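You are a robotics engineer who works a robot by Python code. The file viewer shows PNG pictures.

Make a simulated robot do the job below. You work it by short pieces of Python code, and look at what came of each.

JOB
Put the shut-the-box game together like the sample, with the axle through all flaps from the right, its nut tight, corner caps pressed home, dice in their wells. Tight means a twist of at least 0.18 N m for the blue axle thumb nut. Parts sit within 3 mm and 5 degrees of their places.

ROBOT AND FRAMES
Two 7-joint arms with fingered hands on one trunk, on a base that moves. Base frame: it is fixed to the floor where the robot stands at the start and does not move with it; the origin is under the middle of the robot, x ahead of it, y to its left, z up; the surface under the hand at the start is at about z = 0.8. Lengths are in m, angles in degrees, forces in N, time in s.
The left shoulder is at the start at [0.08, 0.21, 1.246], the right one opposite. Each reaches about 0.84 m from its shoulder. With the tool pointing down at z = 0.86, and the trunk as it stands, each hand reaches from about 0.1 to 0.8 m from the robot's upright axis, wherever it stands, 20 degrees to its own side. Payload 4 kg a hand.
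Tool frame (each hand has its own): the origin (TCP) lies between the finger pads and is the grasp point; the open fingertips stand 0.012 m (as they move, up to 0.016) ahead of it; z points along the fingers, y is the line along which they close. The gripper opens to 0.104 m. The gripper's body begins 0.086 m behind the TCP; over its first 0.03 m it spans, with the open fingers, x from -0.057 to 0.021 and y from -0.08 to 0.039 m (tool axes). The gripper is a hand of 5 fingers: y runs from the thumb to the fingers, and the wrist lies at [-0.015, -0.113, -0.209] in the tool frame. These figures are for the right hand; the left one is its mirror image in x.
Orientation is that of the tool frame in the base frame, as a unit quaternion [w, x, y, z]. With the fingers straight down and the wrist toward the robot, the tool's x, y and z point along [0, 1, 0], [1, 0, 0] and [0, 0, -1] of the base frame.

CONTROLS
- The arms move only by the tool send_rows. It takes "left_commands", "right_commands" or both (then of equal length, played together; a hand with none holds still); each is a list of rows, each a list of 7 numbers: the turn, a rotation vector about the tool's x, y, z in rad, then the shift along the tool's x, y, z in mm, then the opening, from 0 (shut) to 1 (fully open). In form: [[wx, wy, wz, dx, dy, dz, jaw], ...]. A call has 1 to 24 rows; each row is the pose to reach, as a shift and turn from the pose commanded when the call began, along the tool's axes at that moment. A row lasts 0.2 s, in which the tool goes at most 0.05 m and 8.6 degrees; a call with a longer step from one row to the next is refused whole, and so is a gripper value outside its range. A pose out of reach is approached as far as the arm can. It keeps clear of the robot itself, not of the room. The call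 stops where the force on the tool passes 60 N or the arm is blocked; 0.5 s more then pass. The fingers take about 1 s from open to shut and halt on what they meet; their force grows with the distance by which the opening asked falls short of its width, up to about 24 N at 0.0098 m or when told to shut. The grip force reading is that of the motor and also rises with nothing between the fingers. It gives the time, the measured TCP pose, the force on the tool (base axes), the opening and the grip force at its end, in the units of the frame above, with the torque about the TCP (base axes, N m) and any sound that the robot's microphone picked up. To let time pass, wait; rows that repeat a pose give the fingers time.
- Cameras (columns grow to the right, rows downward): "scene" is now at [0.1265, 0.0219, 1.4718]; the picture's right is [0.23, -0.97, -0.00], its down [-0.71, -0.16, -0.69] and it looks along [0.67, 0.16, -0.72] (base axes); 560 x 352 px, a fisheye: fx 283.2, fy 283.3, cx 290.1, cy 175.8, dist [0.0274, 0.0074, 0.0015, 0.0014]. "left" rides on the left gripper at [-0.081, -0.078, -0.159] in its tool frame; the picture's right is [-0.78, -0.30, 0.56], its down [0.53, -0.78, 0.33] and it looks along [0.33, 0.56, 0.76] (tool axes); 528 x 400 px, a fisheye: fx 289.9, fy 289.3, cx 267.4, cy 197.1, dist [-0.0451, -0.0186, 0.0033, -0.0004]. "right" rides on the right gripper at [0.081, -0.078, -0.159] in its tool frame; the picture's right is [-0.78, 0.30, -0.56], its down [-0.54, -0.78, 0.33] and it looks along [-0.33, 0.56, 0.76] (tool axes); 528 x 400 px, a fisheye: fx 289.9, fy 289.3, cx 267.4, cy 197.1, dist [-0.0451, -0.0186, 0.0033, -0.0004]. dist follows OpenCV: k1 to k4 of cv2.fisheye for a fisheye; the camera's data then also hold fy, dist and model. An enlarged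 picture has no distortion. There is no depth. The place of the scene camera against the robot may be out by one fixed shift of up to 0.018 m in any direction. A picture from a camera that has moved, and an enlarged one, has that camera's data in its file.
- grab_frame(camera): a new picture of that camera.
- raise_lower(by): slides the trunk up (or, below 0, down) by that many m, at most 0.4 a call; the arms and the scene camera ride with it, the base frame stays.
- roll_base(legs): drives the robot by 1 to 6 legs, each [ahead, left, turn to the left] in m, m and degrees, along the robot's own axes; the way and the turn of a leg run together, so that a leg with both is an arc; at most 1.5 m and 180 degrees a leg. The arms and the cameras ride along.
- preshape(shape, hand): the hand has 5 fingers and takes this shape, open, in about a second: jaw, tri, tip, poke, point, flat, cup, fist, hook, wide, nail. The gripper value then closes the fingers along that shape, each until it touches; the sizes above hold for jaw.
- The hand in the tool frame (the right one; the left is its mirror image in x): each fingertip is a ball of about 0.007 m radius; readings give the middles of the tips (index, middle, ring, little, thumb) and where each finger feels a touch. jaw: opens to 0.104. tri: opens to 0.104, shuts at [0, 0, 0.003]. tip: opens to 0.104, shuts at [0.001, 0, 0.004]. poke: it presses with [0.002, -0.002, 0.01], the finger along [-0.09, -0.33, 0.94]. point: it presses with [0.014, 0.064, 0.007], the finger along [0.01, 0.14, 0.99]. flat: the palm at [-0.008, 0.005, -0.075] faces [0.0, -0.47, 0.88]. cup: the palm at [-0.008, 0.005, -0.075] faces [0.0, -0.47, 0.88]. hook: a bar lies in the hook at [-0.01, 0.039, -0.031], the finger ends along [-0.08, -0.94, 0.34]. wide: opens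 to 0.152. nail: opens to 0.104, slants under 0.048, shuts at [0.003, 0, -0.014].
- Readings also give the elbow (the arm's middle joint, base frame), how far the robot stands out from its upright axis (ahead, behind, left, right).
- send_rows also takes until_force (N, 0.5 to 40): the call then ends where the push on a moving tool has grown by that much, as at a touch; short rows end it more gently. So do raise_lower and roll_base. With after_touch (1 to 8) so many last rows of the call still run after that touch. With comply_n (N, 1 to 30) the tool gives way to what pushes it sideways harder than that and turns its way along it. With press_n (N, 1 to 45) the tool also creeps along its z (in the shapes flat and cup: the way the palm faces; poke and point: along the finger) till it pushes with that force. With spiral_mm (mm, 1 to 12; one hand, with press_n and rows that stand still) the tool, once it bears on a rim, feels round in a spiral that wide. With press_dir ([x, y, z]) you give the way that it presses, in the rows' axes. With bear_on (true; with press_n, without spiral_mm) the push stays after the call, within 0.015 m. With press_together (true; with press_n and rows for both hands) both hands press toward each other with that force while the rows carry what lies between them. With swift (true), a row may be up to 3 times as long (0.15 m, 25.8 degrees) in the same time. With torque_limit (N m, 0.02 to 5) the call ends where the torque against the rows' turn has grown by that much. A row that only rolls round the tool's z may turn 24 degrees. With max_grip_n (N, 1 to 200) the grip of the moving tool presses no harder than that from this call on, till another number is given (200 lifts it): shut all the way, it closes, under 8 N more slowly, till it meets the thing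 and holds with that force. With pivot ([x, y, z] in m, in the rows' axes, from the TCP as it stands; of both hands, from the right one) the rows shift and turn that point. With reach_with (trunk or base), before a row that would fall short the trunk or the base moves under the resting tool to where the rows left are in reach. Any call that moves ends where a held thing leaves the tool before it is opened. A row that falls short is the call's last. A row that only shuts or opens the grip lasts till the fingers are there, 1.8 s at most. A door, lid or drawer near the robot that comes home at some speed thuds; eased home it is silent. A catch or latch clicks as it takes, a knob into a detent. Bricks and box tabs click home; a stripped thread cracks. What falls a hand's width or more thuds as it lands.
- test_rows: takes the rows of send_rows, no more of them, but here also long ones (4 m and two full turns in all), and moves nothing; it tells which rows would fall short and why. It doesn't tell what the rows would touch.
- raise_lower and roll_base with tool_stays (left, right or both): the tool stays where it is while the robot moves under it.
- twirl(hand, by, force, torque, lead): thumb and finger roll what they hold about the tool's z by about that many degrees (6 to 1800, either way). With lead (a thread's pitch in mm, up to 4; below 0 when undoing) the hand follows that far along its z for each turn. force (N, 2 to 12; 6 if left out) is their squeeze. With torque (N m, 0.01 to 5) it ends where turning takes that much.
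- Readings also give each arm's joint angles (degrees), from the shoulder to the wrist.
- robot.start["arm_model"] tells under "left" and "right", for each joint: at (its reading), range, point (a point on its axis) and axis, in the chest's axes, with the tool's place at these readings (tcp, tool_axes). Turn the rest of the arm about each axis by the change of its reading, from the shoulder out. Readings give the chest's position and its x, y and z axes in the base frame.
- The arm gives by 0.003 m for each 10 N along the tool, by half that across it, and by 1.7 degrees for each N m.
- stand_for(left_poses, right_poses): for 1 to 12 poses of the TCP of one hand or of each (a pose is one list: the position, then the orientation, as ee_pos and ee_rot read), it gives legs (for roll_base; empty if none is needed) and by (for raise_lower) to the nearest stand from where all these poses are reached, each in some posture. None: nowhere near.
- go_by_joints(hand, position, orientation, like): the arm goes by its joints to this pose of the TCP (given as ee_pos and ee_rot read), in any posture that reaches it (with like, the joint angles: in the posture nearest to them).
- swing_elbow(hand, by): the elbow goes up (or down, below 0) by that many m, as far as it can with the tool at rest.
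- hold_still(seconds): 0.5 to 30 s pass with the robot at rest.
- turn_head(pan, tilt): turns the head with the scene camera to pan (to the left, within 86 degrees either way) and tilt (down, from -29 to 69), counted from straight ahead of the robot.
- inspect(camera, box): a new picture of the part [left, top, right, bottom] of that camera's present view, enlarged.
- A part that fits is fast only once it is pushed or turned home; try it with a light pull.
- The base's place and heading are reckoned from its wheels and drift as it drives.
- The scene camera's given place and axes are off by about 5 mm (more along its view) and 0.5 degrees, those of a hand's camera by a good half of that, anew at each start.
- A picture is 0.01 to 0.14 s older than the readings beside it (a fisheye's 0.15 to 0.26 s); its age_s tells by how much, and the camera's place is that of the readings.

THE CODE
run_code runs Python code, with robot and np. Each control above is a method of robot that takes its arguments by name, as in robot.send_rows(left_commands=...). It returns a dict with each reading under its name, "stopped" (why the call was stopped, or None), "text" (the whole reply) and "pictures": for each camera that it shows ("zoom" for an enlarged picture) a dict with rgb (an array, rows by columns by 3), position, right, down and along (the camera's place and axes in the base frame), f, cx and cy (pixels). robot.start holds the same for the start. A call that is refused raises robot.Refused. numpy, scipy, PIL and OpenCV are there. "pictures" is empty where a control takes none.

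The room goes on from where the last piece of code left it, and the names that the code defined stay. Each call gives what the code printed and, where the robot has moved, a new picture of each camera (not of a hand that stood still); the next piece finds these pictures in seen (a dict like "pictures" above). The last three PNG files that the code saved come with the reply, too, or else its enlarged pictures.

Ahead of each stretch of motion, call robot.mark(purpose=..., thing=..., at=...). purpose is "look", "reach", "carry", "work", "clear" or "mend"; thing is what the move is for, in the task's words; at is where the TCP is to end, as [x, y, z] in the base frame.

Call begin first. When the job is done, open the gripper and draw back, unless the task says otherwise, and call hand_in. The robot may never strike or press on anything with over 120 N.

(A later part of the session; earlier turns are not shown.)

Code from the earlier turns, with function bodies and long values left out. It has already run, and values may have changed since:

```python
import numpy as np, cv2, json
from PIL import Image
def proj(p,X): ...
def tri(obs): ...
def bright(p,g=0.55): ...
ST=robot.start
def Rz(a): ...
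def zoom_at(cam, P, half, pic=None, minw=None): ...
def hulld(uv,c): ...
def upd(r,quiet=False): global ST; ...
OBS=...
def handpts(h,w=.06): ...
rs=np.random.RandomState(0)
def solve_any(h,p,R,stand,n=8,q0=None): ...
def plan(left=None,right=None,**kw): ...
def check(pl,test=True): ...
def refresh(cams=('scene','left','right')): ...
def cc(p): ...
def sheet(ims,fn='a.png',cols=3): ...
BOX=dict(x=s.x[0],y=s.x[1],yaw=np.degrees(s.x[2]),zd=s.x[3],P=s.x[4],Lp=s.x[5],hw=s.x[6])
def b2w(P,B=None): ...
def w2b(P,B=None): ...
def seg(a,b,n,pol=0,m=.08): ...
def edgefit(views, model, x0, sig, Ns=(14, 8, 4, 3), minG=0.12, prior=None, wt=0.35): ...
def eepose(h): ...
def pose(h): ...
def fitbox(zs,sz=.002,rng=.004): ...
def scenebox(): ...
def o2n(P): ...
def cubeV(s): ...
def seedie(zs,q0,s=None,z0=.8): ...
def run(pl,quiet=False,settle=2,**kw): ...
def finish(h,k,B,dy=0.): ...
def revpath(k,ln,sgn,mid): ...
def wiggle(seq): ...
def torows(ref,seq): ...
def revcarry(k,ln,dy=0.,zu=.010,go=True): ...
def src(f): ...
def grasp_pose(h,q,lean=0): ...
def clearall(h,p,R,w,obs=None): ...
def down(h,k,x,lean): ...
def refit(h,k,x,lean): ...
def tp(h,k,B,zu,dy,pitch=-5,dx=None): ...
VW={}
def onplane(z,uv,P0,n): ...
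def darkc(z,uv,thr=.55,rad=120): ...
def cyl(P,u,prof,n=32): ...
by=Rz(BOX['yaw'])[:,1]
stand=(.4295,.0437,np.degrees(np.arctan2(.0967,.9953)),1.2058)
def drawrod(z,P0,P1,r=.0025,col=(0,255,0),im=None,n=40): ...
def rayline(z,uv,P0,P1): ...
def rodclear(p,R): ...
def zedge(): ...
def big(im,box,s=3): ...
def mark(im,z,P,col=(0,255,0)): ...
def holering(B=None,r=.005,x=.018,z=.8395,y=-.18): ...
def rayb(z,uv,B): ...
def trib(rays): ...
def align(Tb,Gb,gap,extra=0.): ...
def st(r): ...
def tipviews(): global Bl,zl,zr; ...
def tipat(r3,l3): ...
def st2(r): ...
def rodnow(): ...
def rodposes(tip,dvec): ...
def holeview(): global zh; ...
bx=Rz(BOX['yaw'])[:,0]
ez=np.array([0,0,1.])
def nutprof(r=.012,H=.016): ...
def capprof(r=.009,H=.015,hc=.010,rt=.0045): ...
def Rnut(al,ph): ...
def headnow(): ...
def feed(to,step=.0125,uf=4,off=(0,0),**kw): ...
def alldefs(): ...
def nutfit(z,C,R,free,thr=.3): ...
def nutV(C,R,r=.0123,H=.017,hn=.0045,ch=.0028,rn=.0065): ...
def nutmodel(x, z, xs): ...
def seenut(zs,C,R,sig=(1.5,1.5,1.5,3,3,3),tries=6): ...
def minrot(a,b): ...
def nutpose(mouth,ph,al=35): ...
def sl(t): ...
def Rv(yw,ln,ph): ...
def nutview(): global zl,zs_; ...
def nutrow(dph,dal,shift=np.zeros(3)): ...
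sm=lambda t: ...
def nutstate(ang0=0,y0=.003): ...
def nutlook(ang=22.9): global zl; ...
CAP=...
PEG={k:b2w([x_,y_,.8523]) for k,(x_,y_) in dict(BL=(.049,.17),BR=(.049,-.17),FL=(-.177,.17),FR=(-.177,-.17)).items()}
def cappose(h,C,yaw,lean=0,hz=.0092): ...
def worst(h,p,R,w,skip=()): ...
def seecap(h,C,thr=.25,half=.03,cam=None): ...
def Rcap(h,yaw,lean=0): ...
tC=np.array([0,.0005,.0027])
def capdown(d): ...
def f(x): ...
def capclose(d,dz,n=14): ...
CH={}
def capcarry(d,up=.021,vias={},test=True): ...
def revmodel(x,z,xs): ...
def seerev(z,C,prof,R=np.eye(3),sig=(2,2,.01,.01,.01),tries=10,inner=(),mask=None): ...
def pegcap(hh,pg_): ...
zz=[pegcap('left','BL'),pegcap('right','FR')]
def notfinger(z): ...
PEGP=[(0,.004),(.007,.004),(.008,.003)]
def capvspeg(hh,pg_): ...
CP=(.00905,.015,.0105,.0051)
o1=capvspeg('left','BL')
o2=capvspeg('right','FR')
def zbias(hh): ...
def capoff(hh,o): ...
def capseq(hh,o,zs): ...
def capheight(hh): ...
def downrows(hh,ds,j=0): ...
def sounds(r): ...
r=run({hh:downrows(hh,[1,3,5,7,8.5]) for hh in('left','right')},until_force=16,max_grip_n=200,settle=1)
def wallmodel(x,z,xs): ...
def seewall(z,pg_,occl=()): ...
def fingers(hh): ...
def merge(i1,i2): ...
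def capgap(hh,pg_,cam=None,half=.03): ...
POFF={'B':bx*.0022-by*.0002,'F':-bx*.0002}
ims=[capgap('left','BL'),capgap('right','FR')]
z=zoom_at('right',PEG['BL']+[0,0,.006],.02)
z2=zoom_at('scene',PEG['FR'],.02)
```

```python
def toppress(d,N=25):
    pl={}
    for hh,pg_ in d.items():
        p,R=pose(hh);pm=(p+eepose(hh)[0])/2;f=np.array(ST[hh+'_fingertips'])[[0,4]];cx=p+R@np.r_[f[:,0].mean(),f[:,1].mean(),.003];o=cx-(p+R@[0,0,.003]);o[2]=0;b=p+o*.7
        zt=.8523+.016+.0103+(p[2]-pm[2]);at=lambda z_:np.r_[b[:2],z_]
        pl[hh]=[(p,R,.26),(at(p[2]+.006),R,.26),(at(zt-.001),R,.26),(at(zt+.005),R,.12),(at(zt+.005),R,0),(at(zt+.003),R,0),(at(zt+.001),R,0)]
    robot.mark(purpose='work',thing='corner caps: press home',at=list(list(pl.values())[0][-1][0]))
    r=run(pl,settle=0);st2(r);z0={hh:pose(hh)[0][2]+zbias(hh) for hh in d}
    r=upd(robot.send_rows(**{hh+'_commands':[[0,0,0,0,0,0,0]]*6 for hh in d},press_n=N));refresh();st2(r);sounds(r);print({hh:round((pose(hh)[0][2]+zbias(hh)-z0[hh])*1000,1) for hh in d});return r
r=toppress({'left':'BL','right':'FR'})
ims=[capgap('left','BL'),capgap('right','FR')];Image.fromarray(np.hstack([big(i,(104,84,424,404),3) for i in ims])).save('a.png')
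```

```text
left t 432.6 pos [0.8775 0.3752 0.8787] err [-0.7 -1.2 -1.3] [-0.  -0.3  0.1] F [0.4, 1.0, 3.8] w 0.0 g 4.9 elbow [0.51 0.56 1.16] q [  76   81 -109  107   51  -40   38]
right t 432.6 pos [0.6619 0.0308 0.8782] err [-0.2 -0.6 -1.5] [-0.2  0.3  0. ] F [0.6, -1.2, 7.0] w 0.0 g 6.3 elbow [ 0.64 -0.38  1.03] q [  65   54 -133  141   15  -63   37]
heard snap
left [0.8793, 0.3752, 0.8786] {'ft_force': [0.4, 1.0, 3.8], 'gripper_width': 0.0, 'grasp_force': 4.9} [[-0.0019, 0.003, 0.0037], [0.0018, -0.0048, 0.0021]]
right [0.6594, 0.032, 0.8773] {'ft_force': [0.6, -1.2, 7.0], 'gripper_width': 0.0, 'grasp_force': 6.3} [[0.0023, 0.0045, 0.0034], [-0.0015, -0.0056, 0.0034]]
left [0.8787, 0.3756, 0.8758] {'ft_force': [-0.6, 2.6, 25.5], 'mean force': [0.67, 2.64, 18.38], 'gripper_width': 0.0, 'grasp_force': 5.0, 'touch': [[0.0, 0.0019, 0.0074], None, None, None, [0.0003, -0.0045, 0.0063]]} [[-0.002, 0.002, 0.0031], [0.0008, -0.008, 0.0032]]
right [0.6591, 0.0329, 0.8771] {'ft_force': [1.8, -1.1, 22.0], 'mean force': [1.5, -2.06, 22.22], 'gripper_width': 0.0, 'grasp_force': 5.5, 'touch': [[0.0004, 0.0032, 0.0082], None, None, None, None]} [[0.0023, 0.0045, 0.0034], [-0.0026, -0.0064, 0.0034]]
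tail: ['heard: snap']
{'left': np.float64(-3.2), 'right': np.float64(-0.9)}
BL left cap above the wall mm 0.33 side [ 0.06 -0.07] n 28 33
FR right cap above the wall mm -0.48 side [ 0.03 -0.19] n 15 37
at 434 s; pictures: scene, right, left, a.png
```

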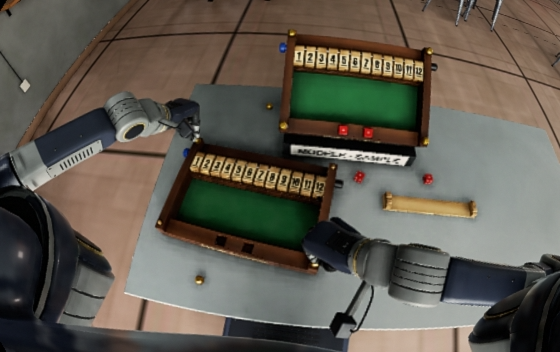

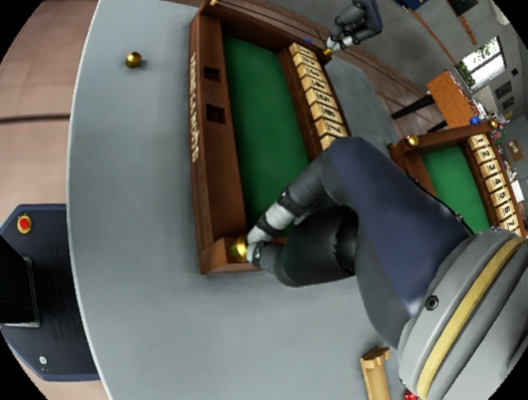

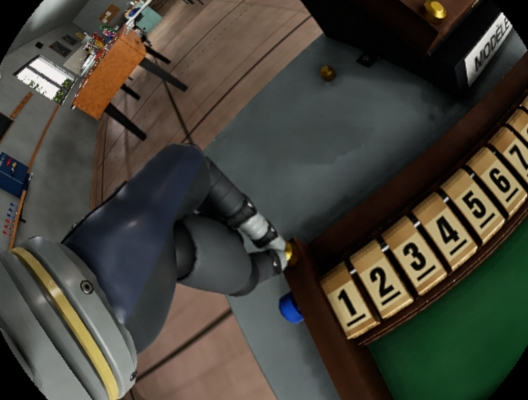

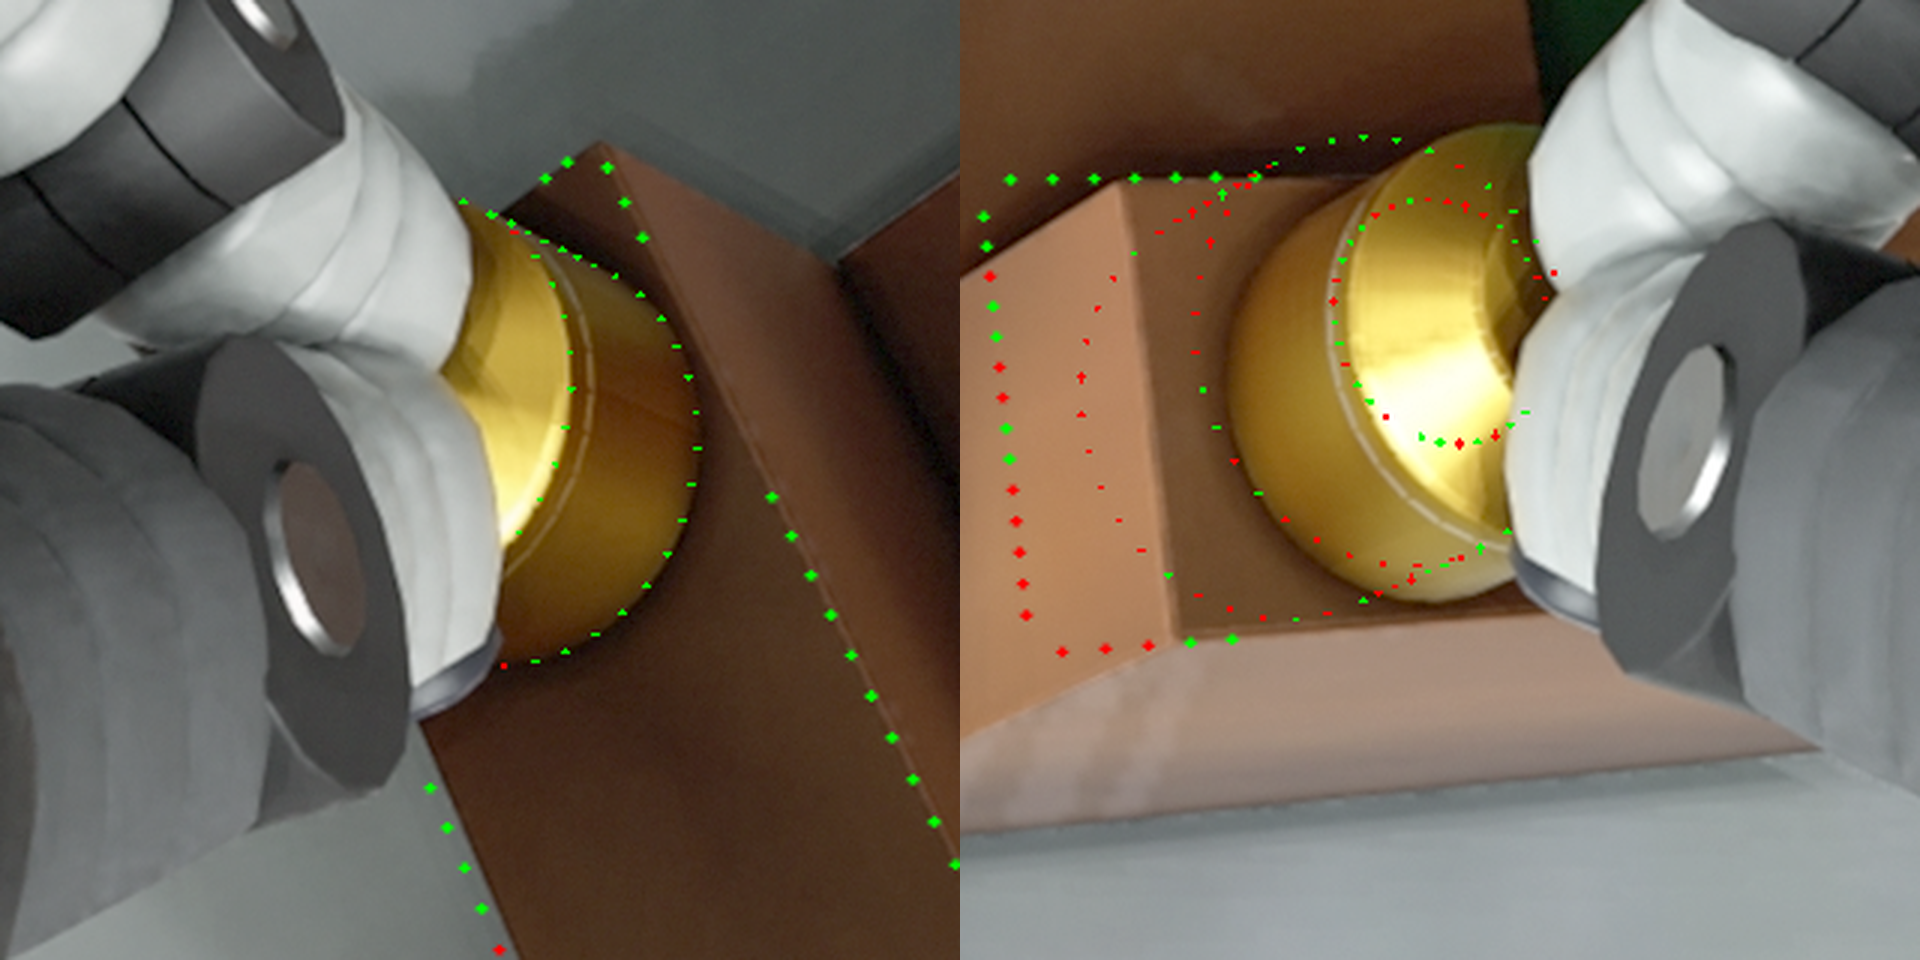

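```python
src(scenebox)
def boxnow():
    refresh(['scene']);zs=[zoom_at('scene',b2w([-.02,y_,.837]),.09) for y_ in(.1,-.1)];B_,o=fitbox(zs,sz=.0005,rng=.006);print({k:round(float(B_[k]),4) for k in('x','y','yaw','zd')},[o_[1] for o_ in o]);return B_,[o_[0] for o_ in o]
B_,ims=boxnow()
PEG0=dict(PEG);PEG['FR']=PEG['FR']+bx*.004;i3=capgap('right','FR');PEG=PEG0
sheet(ims+[i3])
```

```text
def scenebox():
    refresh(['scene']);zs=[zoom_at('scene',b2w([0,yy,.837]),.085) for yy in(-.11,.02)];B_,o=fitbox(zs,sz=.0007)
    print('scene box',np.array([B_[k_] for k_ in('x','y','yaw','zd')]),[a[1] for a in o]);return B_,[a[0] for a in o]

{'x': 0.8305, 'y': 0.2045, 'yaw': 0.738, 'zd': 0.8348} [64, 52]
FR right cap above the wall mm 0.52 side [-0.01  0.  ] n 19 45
at 434 s; pictures: a.png
```

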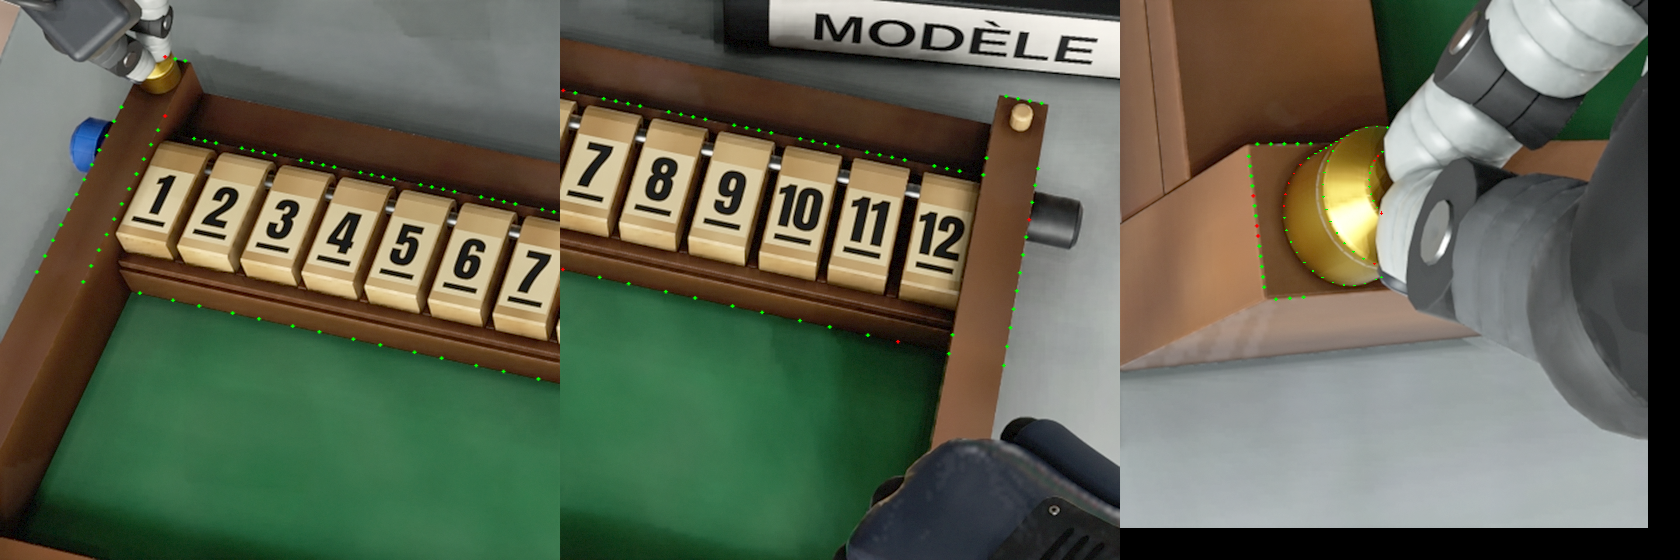

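```python
PEG['FL']=PEG['FL']+bx*.003;PEG['BR']=PEG['BR']+bx*.002;PEG['FR']=PEG['FR']+bx*.003;PEG['BL']=PEG['BL']+bx*.002
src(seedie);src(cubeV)
refresh();zw1=zoom_at('right',[.667,.205,.83],.055);zw2=zoom_at('scene',[.667,.205,.83],.05);zw3=VW['wells'];zsd=zoom_at('scene',[.975,0,.91],.05)
Image.fromarray(np.vstack([np.hstack([big(bright(z,.55),(0,0,528,528),2)[:1056,:1056] for z in(zw1,zw2)])])).save('a.png');Image.fromarray(np.hstack([big(bright(zw3,.55),(60,180,320,440),4),big(bright(zsd,.6),(150,150,410,410),4)])).save('b.png')
```

```text
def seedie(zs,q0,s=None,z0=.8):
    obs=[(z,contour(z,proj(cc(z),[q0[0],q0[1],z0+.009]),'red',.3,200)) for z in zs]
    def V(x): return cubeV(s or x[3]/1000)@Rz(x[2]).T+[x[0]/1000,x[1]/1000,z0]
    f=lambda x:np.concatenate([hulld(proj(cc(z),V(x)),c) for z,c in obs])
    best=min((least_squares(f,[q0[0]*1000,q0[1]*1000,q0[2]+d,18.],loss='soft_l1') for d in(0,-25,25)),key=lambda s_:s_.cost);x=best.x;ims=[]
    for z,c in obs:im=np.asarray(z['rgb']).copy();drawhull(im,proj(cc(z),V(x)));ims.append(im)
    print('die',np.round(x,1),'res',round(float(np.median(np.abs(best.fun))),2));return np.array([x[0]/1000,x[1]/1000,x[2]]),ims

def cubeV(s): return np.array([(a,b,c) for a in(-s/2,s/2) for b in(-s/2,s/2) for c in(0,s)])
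at 434 s; pictures: none, as the robot has not moved
```

```python
import os
print([z['rgb'].shape for z in(zw1,zw2,zw3,zsd)],os.path.getsize('a.png'),os.path.getsize('b.png'))
sheet([bright(zw1,.55),bright(zw2,.55),big(bright(zw3,.55),(60,180,340,460),2),big(bright(zsd,.6),(140,140,420,420),2)],cols=2)
```

```text
[(528, 528, 3), (560, 560, 3), (528, 528, 3), (560, 560, 3)] 1690836 1314183
at 434 s; pictures: a.png
```

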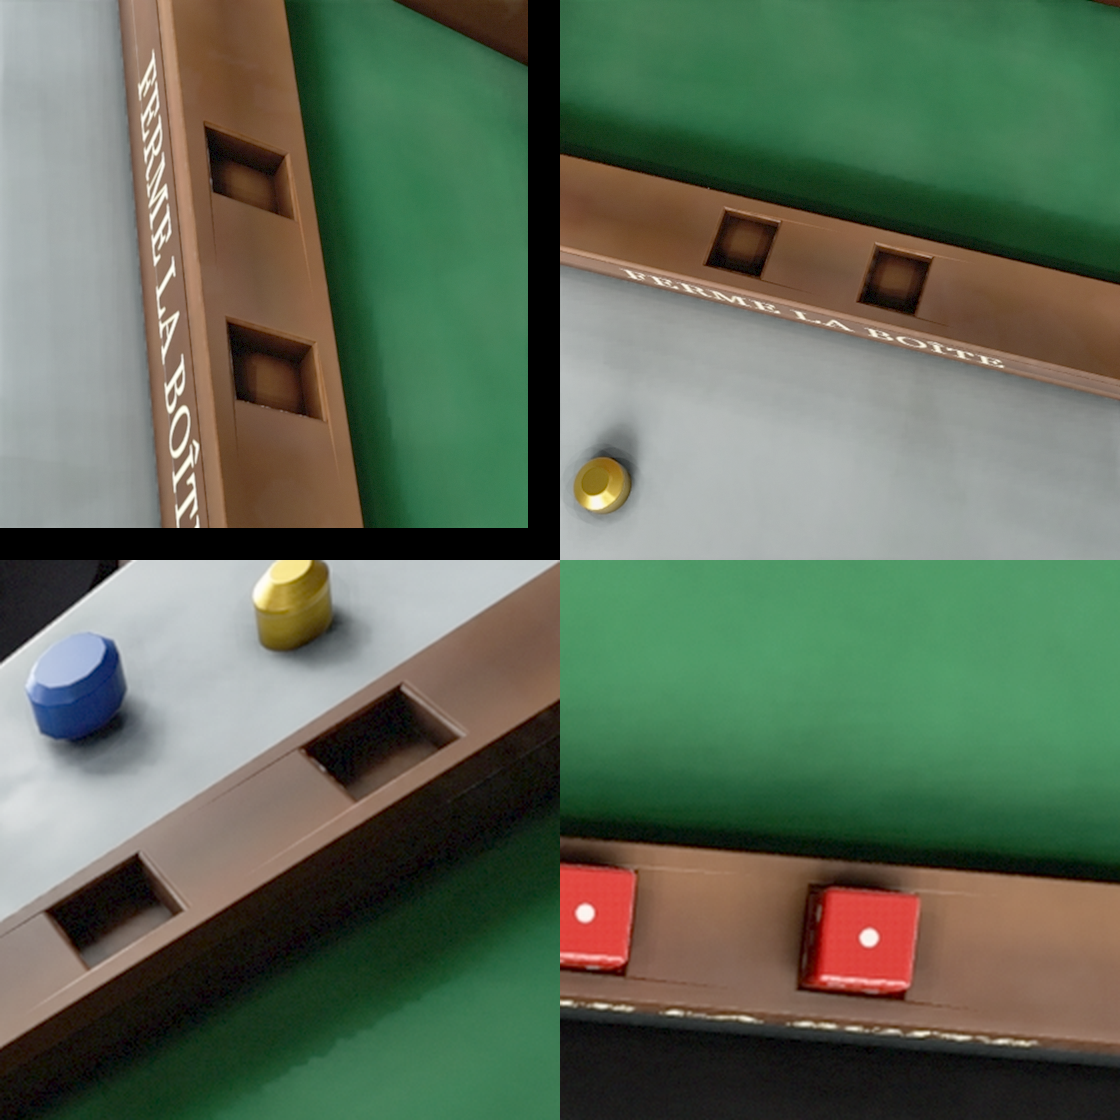

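```python
c3=lambda u_,v_:(60+u_/2-.25,180+v_/2-.25)
W1={'L':dict(FL=((205,123),(145,265),c3(402,124)),BL=((291,155),(165,208),c3(467,174)),BR=((293,219),(220,221),c3(356,242)),FR=((211,190),(204,278),c3(300,192))),
    'R':dict(FL=((226,318),(297,301),c3(137,294)),BL=((316,343),(315,244),c3(186,349)),BR=((323,420),(373,256),c3(90,409)),FR=((235,399),(357,315),c3(45,353)))}
WELL={}
for k,d in W1.items():
    X=[]
    for c_,uv in d.items():
        P,res=tri([(cc(z),u_) for z,u_ in zip((zw1,zw2,zw3),uv)]);X.append(w2b(P));print(k,c_,np.round(X[-1]*1000,1),res)
    WELL[k]=np.mean(X,0)
print(WELL)
zd1=[zoom_at('scene',[.90,-.034,.81],.02),VW['die1'],VW['die1_2']];D1,i1=seedie(zd1,[.90,-.034,-33])
zd2=[zoom_at('scene',[.938,-.215,.81],.02),VW['die2_r']];D2,i2=seedie(zd2,[.938,-.215,10]);sheet(i1+i2)
```

```text
L FL [-182.7   40.9  835.3] [0.3, 1.2, 1.2]
L BL [-160.    41.3  835.5] [0.7, 1.3, 1.3]
L BR [-161.    19.1  835.1] [0.4, 0.8, 0.6]
L FR [-182.6   18.3  835.3] [0.7, 1.5, 1.0]
R FL [-182.8  -18.9  835.3] [0.1, 0.7, 0.6]
R BL [-160.5  -18.7  835.4] [0.4, 0.9, 0.7]
R BR [-160.6  -40.9  835.2] [0.4, 1.0, 0.8]
R FR [-182.7  -41.4  835.4] [0.3, 1.1, 0.9]
{'L': array([-0.1716,  0.0299,  0.8353]), 'R': array([-0.1717, -0.03  ,  0.8353])}
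die [899.1 -34.  -20.3  19.2] res 1.25
die [ 939.  -217.5   11.3   19.4] res 0.86
at 434 s; pictures: a.png
```

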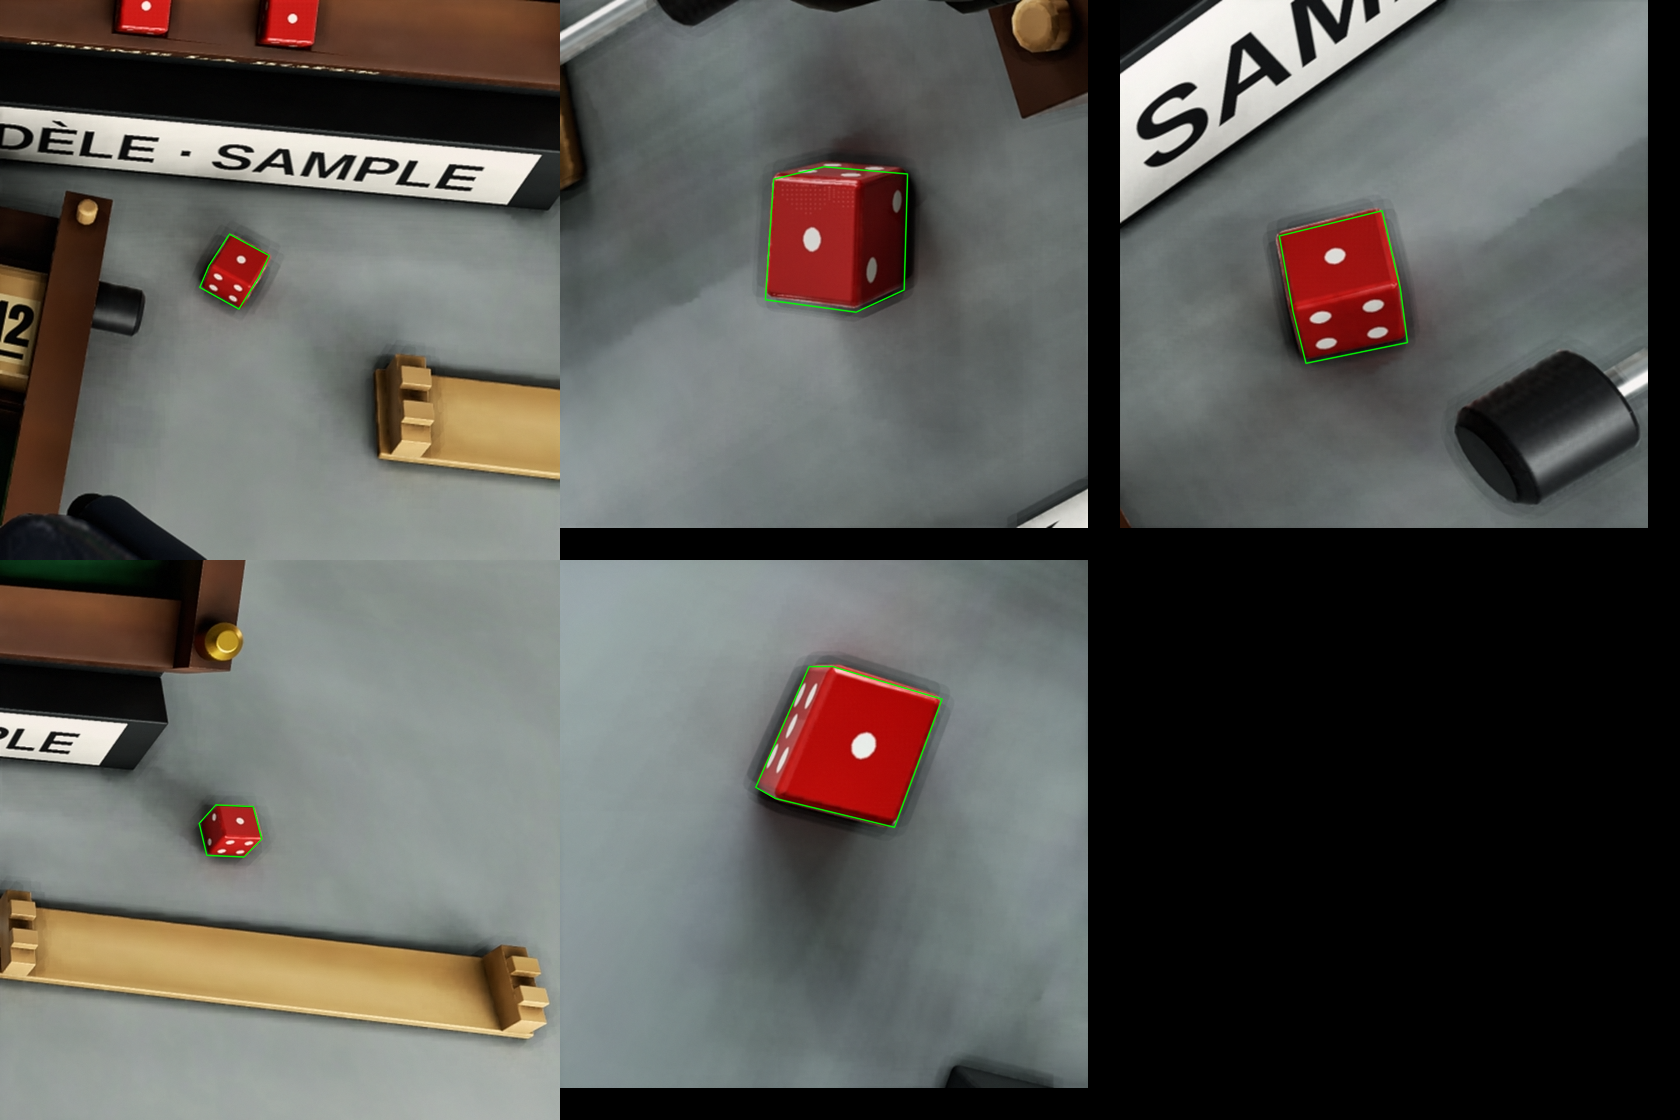

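```python
OBS[:]=[o for o in OBS if o[0]!='peg']+[('cap'+k,P+[0,0,.0078],np.eye(3),np.array([.009,.009,.0078])) for k,P in PEG.items()]
OBS[:]=[(('front',b2w([-.172,0,.8177]),Rz(BOX['yaw']),np.array([.018,.16,.0177])) if o[0]=='front' else o) for o in OBS]
def diepose(h,C,yaw,lean=0,hz=.0155):
    R=Rcap(h,yaw,lean);return np.r_[C[:2],C[2]+hz]-R@tC,R
for hh,D,offs in(('left',D1,(0,90,-90)),('right',D1,(0,90,180)),('right',D2,(0,90,-90,180))):
    for o in offs:
        for ln in(0,-12,12):
            yw=D[2]+o;p,R=diepose(hh,np.r_[D[:2],.8],yw,ln);q,d=solve_any(hh,p,R,stand);print(hh,np.round(D[:2],2),round(yw),ln,worst(hh,p,R,.034,('table',)),round(d,2),q is not None)
for hh,k,yws in(('left','L',(-180,-90,0)),('left','R',(-180,-90)),('right','R',(180,90,0)),('right','L',(180,90))):
    for yw in yws:
        p,R=diepose(hh,b2w(WELL[k]-[0,0,.006]),yw);q,d=solve_any(hh,p,R,stand);print(hh,k,yw,worst(hh,p,R,.02,('table','front')),round(d,2),None if q is None else np.round(q).astype(int))
```

```text
left [ 0.9  -0.03] -20 0 [((-1, 'sample'), 'curl'), ((12, 'head'), 'thumb')] 0.43 True
left [ 0.9  -0.03] -20 -12 [((6, 'sample'), 'curl'), ((20, 'head'), 'thumb')] 0.44 True
left [ 0.9  -0.03] -20 12 [((-9, 'sample'), 'curl'), ((-1, 'sample'), 'palm')] 0.42 True
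left [ 0.9  -0.03] 70 0 [((13, 'capBR'), 'curl'), ((22, 'sample'), 'index')] 0.57 True
left [ 0.9  -0.03] 70 -12 [((7, 'sample'), 'index'), ((14, 'sample'), 'palm')] 0.6 False
left [ 0.9  -0.03] 70 12 [((8, 'head'), 'curl'), ((14, 'capBR'), 'index')] 0.53 True
left [ 0.9  -0.03] -110 0 [((10, 'sample'), 'wrist'), ((11, 'sample'), 'curl')] 0.54 True
left [ 0.9  -0.03] -110 -12 [((3, 'capBR'), 'thumb'), ((16, 'sample'), 'curl')] 0.5 True
left [ 0.9  -0.03] -110 12 [((-8, 'sample'), 'wrist'), ((-2, 'sample'), 'palm')] 0.58 True
right [ 0.9  -0.03] -20 0 [((12, 'head'), 'thumb'), ((12, 'sample'), 'index')] 0.35 True
right [ 0.9  -0.03] -20 -12 [((4, 'head'), 'thumb'), ((6, 'sample'), 'index')] 0.38 True
right [ 0.9  -0.03] -20 12 [((19, 'sample'), 'index'), ((20, 'head'), 'thumb')] 0.33 True
right [ 0.9  -0.03] 70 0 [((-8, 'sample'), 'curl'), ((8, 'sample'), 'palm')] 0.39 True
right [ 0.9  -0.03] 70 -12 [((4, 'sample'), 'curl'), ((6, 'capBR'), 'index')] 0.36 True
right [ 0.9  -0.03] 70 12 [((-19, 'sample'), 'curl'), ((-11, 'sample'), 'palm')] 0.43 True
right [ 0.9  -0.03] 160 0 [((1, 'sample'), 'thumb'), ((1, 'sample'), 'wrist')] 0.53 True
right [ 0.9  -0.03] 160 -12 [((8, 'sample'), 'thumb'), ((9, 'sample'), 'wrist')] 0.51 True
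right [ 0.9  -0.03] 160 12 [((-11, 'capBR'), 'curl'), ((-11, 'sample'), 'wrist')] 0.56 True
right [ 0.94 -0.22] 11 0 [((12, 'sample'), 'index'), ((17, 'scap'), 'palm')] 0.36 True
right [ 0.94 -0.22] 11 -12 [((3, 'sample'), 'index'), ((5, 'scap'), 'palm')] 0.35 True
right [ 0.94 -0.22] 11 12 [((25, 'sample'), 'index'), ((34, 'scap'), 'palm')] 0.39 True
right [ 0.94 -0.22] 101 0 [((-10, 'sample'), 'curl'), ((-4, 'scap'), 'palm')] 0.51 True
right [ 0.94 -0.22] 101 -12 [((2, 'sample'), 'curl'), ((11, 'scap'), 'palm')] 0.48 True
right [ 0.94 -0.22] 101 12 [((-11, 'sample'), 'curl'), ((-10, 'sample'), 'palm')] 0.55 True
right [ 0.94 -0.22] -79 0 [((21, 'scap'), 'thumb'), ((25, 'sample'), 'cam')] 0.42 True
right [ 0.94 -0.22] -79 -12 [((-12, 'sample'), 'cam'), ((1, 'scap'), 'thumb')] 0.46 True
right [ 0.94 -0.22] -79 12 [((39, 'scap'), 'thumb'), ((41, 'stand'), 'tip')] 0.38 True
right [ 0.94 -0.22] 191 0 [((-10, 'scap'), 'wrist'), ((4, 'scap'), 'palm')] 0.56 True
right [ 0.94 -0.22] 191 -12 [((9, 'scap'), 'wrist'), ((17, 'scap'), 'palm')] 0.57 True
right [ 0.94 -0.22] 191 12 [((-20, 'scap'), 'wrist'), ((-10, 'scap'), 'thumb')] 0.55 True
left L -180 [((118, 'wall'), 'thumb'), ((119, 'wall'), 'index')] 0.33 [ -74   63  105  106  -87 -112  134]
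left L -90 [((78, 'capFL'), 'thumb'), ((89, 'capFL'), 'wrist')] 0.26 [ -50  -17   61  122   57 -113  -82]
left L 0 [((83, 'capFL'), 'curl'), ((101, 'capFL'), 'palm')] 0.16 [  4 -51  -8 141  -3 -52  -6]
left R -180 [((83, 'capFR'), 'curl'), ((101, 'capFR'), 'palm')] 0.34 [ -81   70  108  103  -87 -110  145]
left R -90 [((82, 'capFR'), 'index'), ((96, 'capFR'), 'curl')] 0.24 [  -5  -11    8  125   43 -113  -80]
right R 180 [((117, 'wall'), 'thumb'), ((119, 'wall'), 'index')] 0.45 [ -21   41  -47   75   68 -111  -96]
right R 90 [((78, 'capFR'), 'thumb'), ((88, 'capFR'), 'wrist')] 0.3 [ -7   5 -45 112  23 -82 -28]
right R 0 [((83, 'capFR'), 'curl'), ((101, 'capFR'), 'palm')] 0.35 [ -49   17  -39  101  -30 -113   80]
right L 180 [((83, 'capFL'), 'curl'), ((101, 'capFL'), 'palm')] 0.5 [ -30   49  -46   60   72 -105  -97]
right L 90 [((82, 'capFL'), 'index'), ((96, 'capFL'), 'curl')] 0.35 [-16  18 -48 102  24 -77 -15]
at 434 s; pictures: none, as the robot has not moved
```

```python
for o in OBS: print(o[0], [np.round(x,3).tolist() if isinstance(x,np.ndarray) and x.ndim==1 else (x if not isinstance(x,np.ndarray) else 'R') for x in o[1:]])
refresh()
from PIL import Image
z=robot.grab_frame(camera='scene')['pictures']['scene']
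Image.fromarray(np.asarray(z['rgb'])).resize((1120,704),Image.LANCZOS).save('s.png')
print({k:v for k,v in ST.items() if 'joint' in k or 'elbow' in k or 'chest' in k})
```

```text
sample [[1.068, 0.015, 0.941], 'R', [0.181, 0.126, 0.026]]
scap [[0.932, 0.166, 0.905], 'R', [0.008, 0.008, 0.008]]
scap [[0.982, -0.17, 0.905], 'R', [0.008, 0.008, 0.008]]
scap [[1.117, 0.194, 1.032], 'R', [0.008, 0.008, 0.008]]
scap [[1.167, -0.143, 1.032], 'R', [0.008, 0.008, 0.008]]
stand [[1.052, 0.012, 0.82], 'R', [0.172, 0.1, 0.025]]
wall [[0.769, 0.034, 0.825], 'R', [0.126, 0.01, 0.026]]
wall [[0.765, 0.374, 0.825], 'R', [0.126, 0.01, 0.026]]
front [[0.659, 0.203, 0.818], 'R', [0.018, 0.16, 0.018]]
table [[0.913, -0.218, 0.78], 'R', [0.325, 0.7, 0.02]]
nut [[0.846, 0.395, 0.839], 'R', [0.012, 0.009, 0.012]]
head [[0.851, 0.015, 0.839], 'R', [0.01, 0.01, 0.01]]
capBL [[0.88, 0.375, 0.86], 'R', [0.009, 0.009, 0.008]]
capBR [[0.884, 0.035, 0.86], 'R', [0.009, 0.009, 0.008]]
capFL [[0.655, 0.373, 0.86], 'R', [0.009, 0.009, 0.008]]
capFR [[0.659, 0.033, 0.86], 'R', [0.009, 0.009, 0.008]]
{'left_joint angles': [76.1, 79.6, -109.6, 106.2, 49.8, -39.2, 37.6], 'left_elbow': [0.5104, 0.5619, 1.1497], 'right_joint angles': [65.6, 54.0, -133.8, 140.3, 14.0, -61.5, 37.0], 'right_elbow': [0.641, -0.3802, 1.0389], 'chest position': [0.4249, 0.044, 1.1993], 'chest axes': [[0.9953, 0.0969, 0.0014], [-0.0969, 0.9953, 0.0005], [-0.0013, -0.0006, 1.0]], "left joints allow a turn about the tool's z of": [10.0, -150.0], "right joints allow a turn about the tool's z of": [60.0, -40.0]}
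at 434 s; pictures: s.png
```

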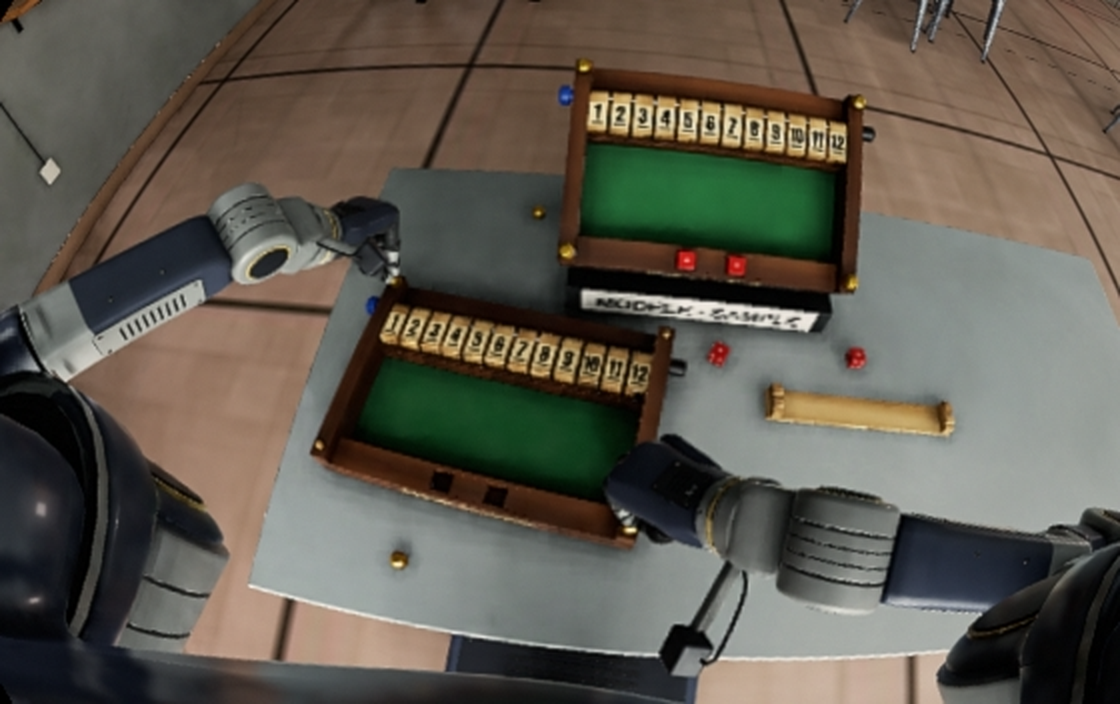

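```python
def handhand(pL,RL,pR,RR,wL=.03,wR=.03):
    _,A_,ra=handpts('left',wL);_,B_,rb=handpts('right',wR);A_=A_@RL.T+pL;B_=B_@RR.T+pR
    return round(float((np.linalg.norm(A_[:,None]-B_[None],axis=2)-ra[:,None]-rb[None]).min())*1000)
pBR,RBR=cappose('left',PEG['BR'],-20,0)
for yw,ln,dz in[(-78.7,0,.03),(-78.7,8,.03),(-78.7,12,.03),(-78.7,12,.06),(11.3,12,.03)]:
    p,R=diepose('right',np.r_[D2[:2],.8],yw,ln);p=p+ez*dz
    print(yw,ln,dz,'hand-hand',handhand(pBR,RBR,p,R),worst('right',p-ez*dz,R,.034))
pD,RD=cappose('left',CAP['D'],-20,0)
p0,R0_=pose('left');p1,R1_=pose('right')
p2,R2_=diepose('right',np.r_[D2[:2],.8],-78.7,10)
pl=plan(left=[(p0+ez*.03,None,0),(np.r_[1.0,.31,.91],RD,.2),(pD+ez*.06,RD,.33),(pD+ez*.03,RD,.33)],
        right=[(p1+ez*.035,None,0),(np.r_[.76,-.14,.93],Rcap('right',-10,5),.2),(np.r_[.9,-.23,.9],Rcap('right',-70,10),.36),(p2+ez*.035,R2_,.38)],v=.035,blend=.025,ramp=2)
check(pl)
for hh in pl:print(hh,[worst(hh,p,R,j*.104)[0][0][0] for p,R,j in pl[hh]])
```

```text
-78.7 0 0.03 hand-hand 86 [((21, 'scap'), 'thumb'), ((25, 'sample'), 'cam')]
-78.7 8 0.03 hand-hand 68 [((26, 'table'), 'thumb'), ((29, 'table'), 'index')]
-78.7 12 0.03 hand-hand 59 [((26, 'table'), 'thumb'), ((29, 'table'), 'index')]
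-78.7 12 0.06 hand-hand 66 [((26, 'table'), 'thumb'), ((29, 'table'), 'index')]
11.3 12 0.03 hand-hand 126 [((25, 'sample'), 'index'), ((26, 'table'), 'thumb')]
left rows 21 clearance ((-2, 'tip', 'capBL'), 0)
   every row is in reach
left fingertips at the last pose, as now bent (base frame): [[1.073, 0.243, 0.823], [1.072, 0.256, 0.877], [1.074, 0.272, 0.885], [1.077, 0.282, 0.891], [1.065, 0.249, 0.823]]
right rows 21 clearance ((4, 'tip', 'capFR'), 0)
   right hand would fall short: row 3, 4, 5, 6, 7, 8, 9, 10, 11, 12, 13, 14, 15, 16, 17, 18, 19, 20, 21 (row 3: the arm would meet the robot's body; short by 0.019 m and 6.0 degrees; another posture of the arm reaches the last pose; with reach_with the robot looks for a place from which the rows are in reach)
right fingertips at the last pose, as now bent (base frame): [[0.941, -0.221, 0.84], [0.921, -0.216, 0.892], [0.903, -0.217, 0.897], [0.891, -0.218, 0.901], [0.935, -0.212, 0.84]]
left [-2, 10, 23, 25, 29, 38, 49, 61, 73, 87, 90, 79, 68, 57, 46, 36, 26, 17, 14, 15, 15]
right [4, 29, 36, 49, 68, 85, 102, 120, 135, 137, 137, 133, 129, 122, 111, 100, 93, 83, 58, 36, 30]
at 434 s; pictures: scene
```

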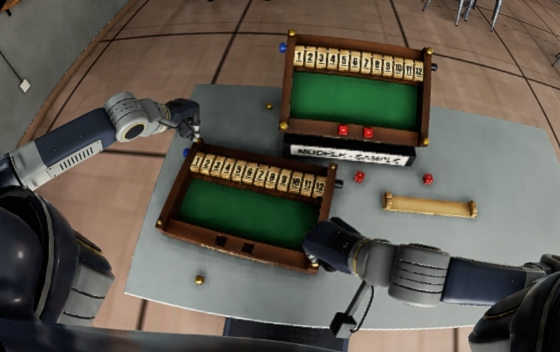

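```python
def tr(h,seq):
    idx=np.unique(np.linspace(0,len(seq)-1,min(24,len(seq))).round().astype(int))
    t=robot.test_rows(**{h+'_commands':torows(pose(h),[seq[i] for i in idx])})['text'];return t.split('\n')[0][:330]
print([worst('left',p,R,j*.104)[0] for p,R,j in pl['left'][-5:]])
for nm,w_ in {
 'a':[(p1+ez*.035,None,0),(np.r_[.76,-.08,.93],Rcap('right',50,0),.2),(np.r_[.86,-.22,.92],Rcap('right',-10,5),.3),(p2+ez*.06,R2_,.38),(p2+ez*.035,R2_,.38)],
 'b':[(p1+ez*.035,None,0),(np.r_[.78,-.08,.93],Rcap('right',50,0),.2),(np.r_[.89,-.22,.9],Rcap('right',15,10),.3),(diepose('right',np.r_[D2[:2],.8],11.3,12)[0]+ez*.035,Rcap('right',11.3,12),.38)],
 'c':[(p1+ez*.035,None,0),(np.r_[.78,-.08,.93],Rcap('right',50,0),.2),(np.r_[.89,-.22,.9],Rcap('right',15,10),.3),(p2+ez*.06,Rcap('right',-40,10),.38),(p2+ez*.035,R2_,.38)],
 }.items():
    q=plan(right=w_,v=.035,blend=.025,ramp=2);print(nm,len(q['right']),tr('right',q['right']))
```

```text
[((26, 'sample'), 'index'), ((17, 'sample'), 'index'), ((14, 'sample'), 'index'), ((15, 'sample'), 'index'), ((15, 'sample'), 'palm')]
a 24 every row is in reach
b 15 every row is in reach
c 25 every row is in reach
at 434 s; pictures: scene
```

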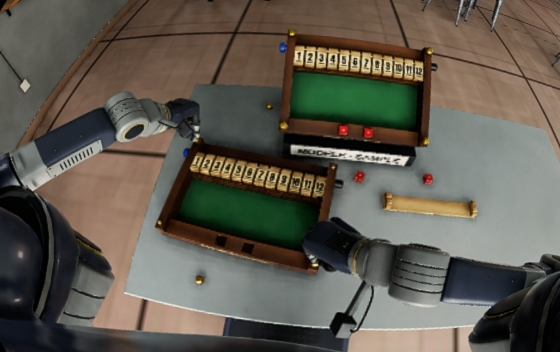

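```python
LN=5
pD,RD=cappose('left',CAP['D'],-20,LN)
pl=plan(left=[(p0+ez*.03,None,0),(np.r_[1.0,.31,.90],RD,.2),(pD+[-.004,.012,.055],RD,.33),(pD+ez*.03,RD,.33)],
        right=[(p1+ez*.035,None,0),(np.r_[.76,-.08,.93],Rcap('right',50,0),.2),(np.r_[.86,-.22,.92],Rcap('right',-10,5),.3),(p2+ez*.06,R2_,.38),(p2+ez*.035,R2_,.38)],v=.035,blend=.025,ramp=2)
for hh in pl:print(hh,tr(hh,pl[hh]),[worst(hh,p,R,j*.104)[0][0][0] for p,R,j in pl[hh]])
ok=all('every row' in tr(hh,pl[hh]) for hh in pl) and min(worst('left',p,R,j*.104)[0][0][0] for p,R,j in pl['left'][4:])>=15
if ok:
    robot.mark(purpose='reach',thing='corner cap (back right); right hand to the far die',at=list(map(float,pD)))
    r=run(pl);refresh()
    C,im=seecap('left',CAP['D']);Image.fromarray(im).save('a.png')
```

```text
left every row is in reach [-2, 7, 19, 24, 24, 28, 35, 44, 54, 64, 75, 86, 94, 85, 77, 68, 60, 53, 46, 38, 32, 27, 24, 23]
right every row is in reach [4, 29, 44, 67, 84, 104, 122, 130, 135, 129, 112, 100, 93, 89, 83, 78, 74, 71, 69, 65, 53, 40, 30, 30]
left t 441.1 pos [1.0726 0.2456 0.8278] err [ -2.    0.2 -14.1] [-0.   1.   0.3] F [-0.8, 0.2, 0.2] w 0.034 g 0.0 elbow [0.71 0.44 1.12] q [ 29  74 -99  53  87 -36   0]
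right t 441.1 pos [ 0.9381 -0.2182  0.8443] err [-0.3 -1.1 -8.9] [-0.8  0.5  0. ] F [1.0, -0.5, 0.3] w 0.0377 g 0.1 elbow [ 0.66 -0.32  0.99] q [  52   47  -85   96    8 -110  116]
left cap [1.0739 0.2461 0.8   ] moved [-1.1  1.1] res 1.26
at 441 s; pictures: scene, right, left, a.png
```

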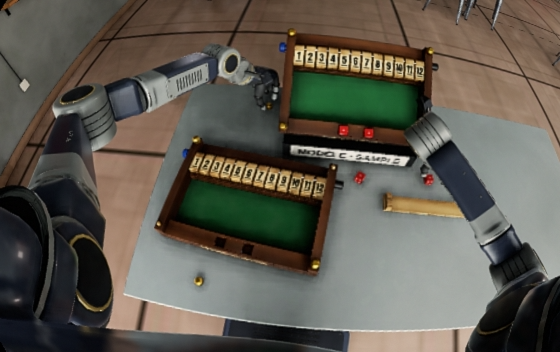

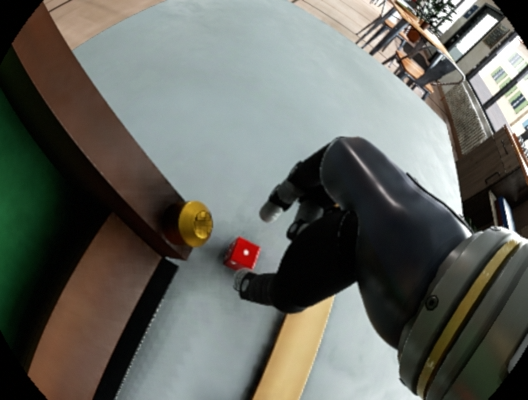

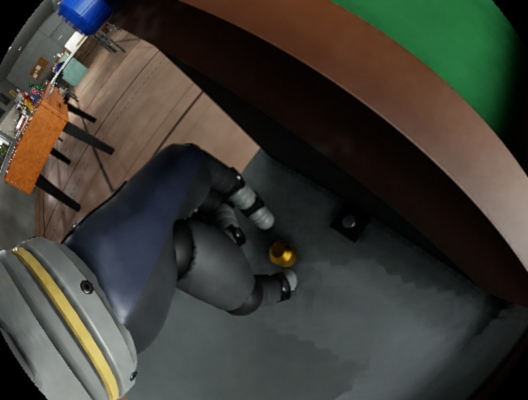

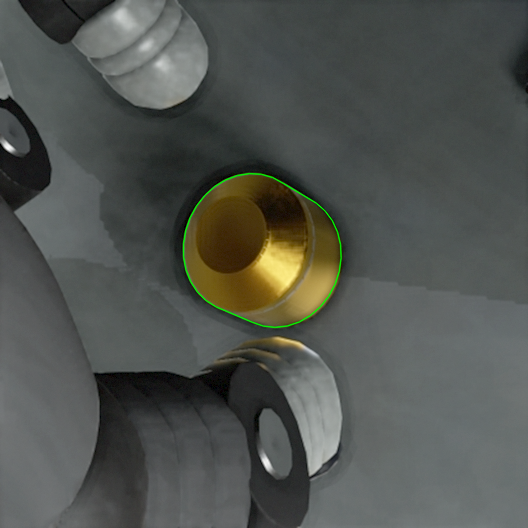

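```python
CAP['D']=C
robot.mark(purpose='reach',thing='corner cap (back right)',at=list(map(float,cappose('left',C,-20,LN)[0])))
p,R=cappose('left',C,-20,LN,.0105)
r=run(plan(left=[(p+[0,0,.008],R,.29),(p,R,.27)],v=.015,blend=.005,ramp=1.5))
C,im=seecap('left',CAP['D']);CAP['D']=C;p,R=pose('left')
print('to go',np.round((C+[0,0,.0092]-(p+R@tC))*1000,1),'ee z',ST['left_ee_pos'][2],r.get('left_touch'),r.get('left_mean force'))
Image.fromarray(im).save('a.png')
```

```text
left t 442.4 pos [1.0736 0.2473 0.8136] err [0.1 0.8 0.4] [-0.3  0.1 -0.1] F [0.0, -0.8, 0.8] w 0.0297 g 0.1 elbow [0.71 0.44 1.1 ] q [ 29  72 -98  52  87 -34  -2]
left cap [1.0752 0.2466 0.8   ] moved [1.3 0.5] res 1.53
to go [ 1.2 -0.3 -1.7] ee z 0.8117 [None, None, None, None, [0.0061, -0.0242, 0.0109]] [0.12, 0.08, 0.09]
at 442 s; pictures: scene, left, a.png
```

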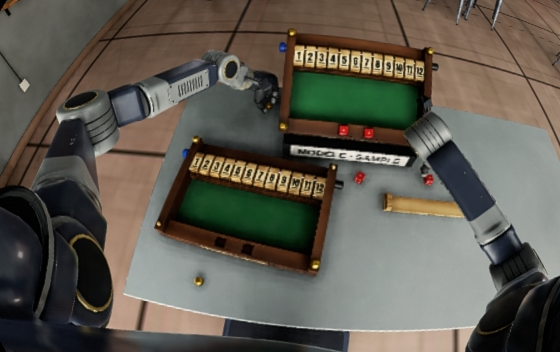

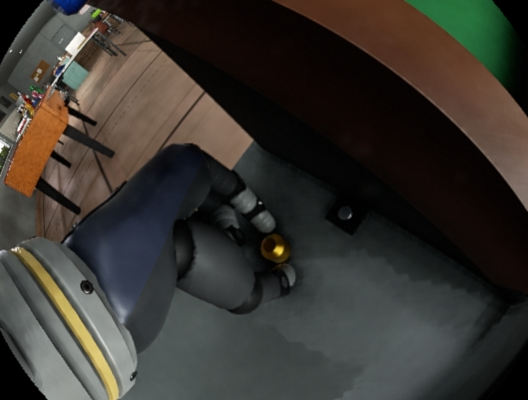

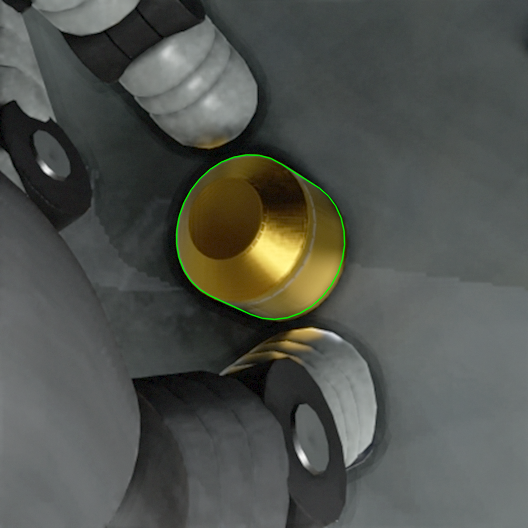

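```python
ims=capclose({'left':'D'},{'left':.0006},n=14)
Image.fromarray(ims[0]).save('a.png')
p,R=pose('left');print(p,ST['left_ee_pos'])
# plan the carry
p0,R=pose('left');p1=PEG['BR']+[0,0,.021]-R@CH['left'][0]
w_=[(p0+[-.012,.012,.045],None,0),(np.r_[.97,.275,.90],None,0),(np.r_[.875,.225,.915],None,0),(np.r_[.86,.10,.915],None,0),(p1+[-.006,.003,.02],None,0),(p1,None,0)]
pl=plan(left=w_,v=.033,blend=.03,ramp=2)
print(tr('left',pl['left']));print([worst('left',p,R,.018,skip=('capBR',))[0] for p,R,j in pl['left']])
```

```text
left cap [1.0751 0.2466 0.8   ] moved [-0. -0.] res 1.52
left [ 0.1  1.2 -0.6]
left cap [1.0754 0.2458 0.8   ] moved [ 0.3 -0.9] res 2.5
left cap base in tool [ 0.3  0.1 13.2] touch [[-0.0023, 0.0093, 0.0031], None, None, None, [0.0, -0.0092, 0.0019]] [-0.6, 1.0, 0.3] 0.0207
[1.0754 0.2467 0.8132] [1.075, 0.2473, 0.8125]
every row is in reach
[((29, 'table'), 'thumb'), ((33, 'sample'), 'index'), ((38, 'sample'), 'index'), ((44, 'sample'), 'index'), ((53, 'sample'), 'index'), ((53, 'sample'), 'index'), ((47, 'sample'), 'index'), ((49, 'scap'), 'index'), ((40, 'scap'), 'tip'), ((28, 'scap'), 'tip'), ((36, 'scap'), 'tip'), ((51, 'sample'), 'tip'), ((53, 'sample'), 'tip'), ((46, 'wall'), 'tip'), ((31, 'wall'), 'tip'), ((23, 'wall'), 'tip')]
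at 443 s; pictures: scene, left, a.png
```

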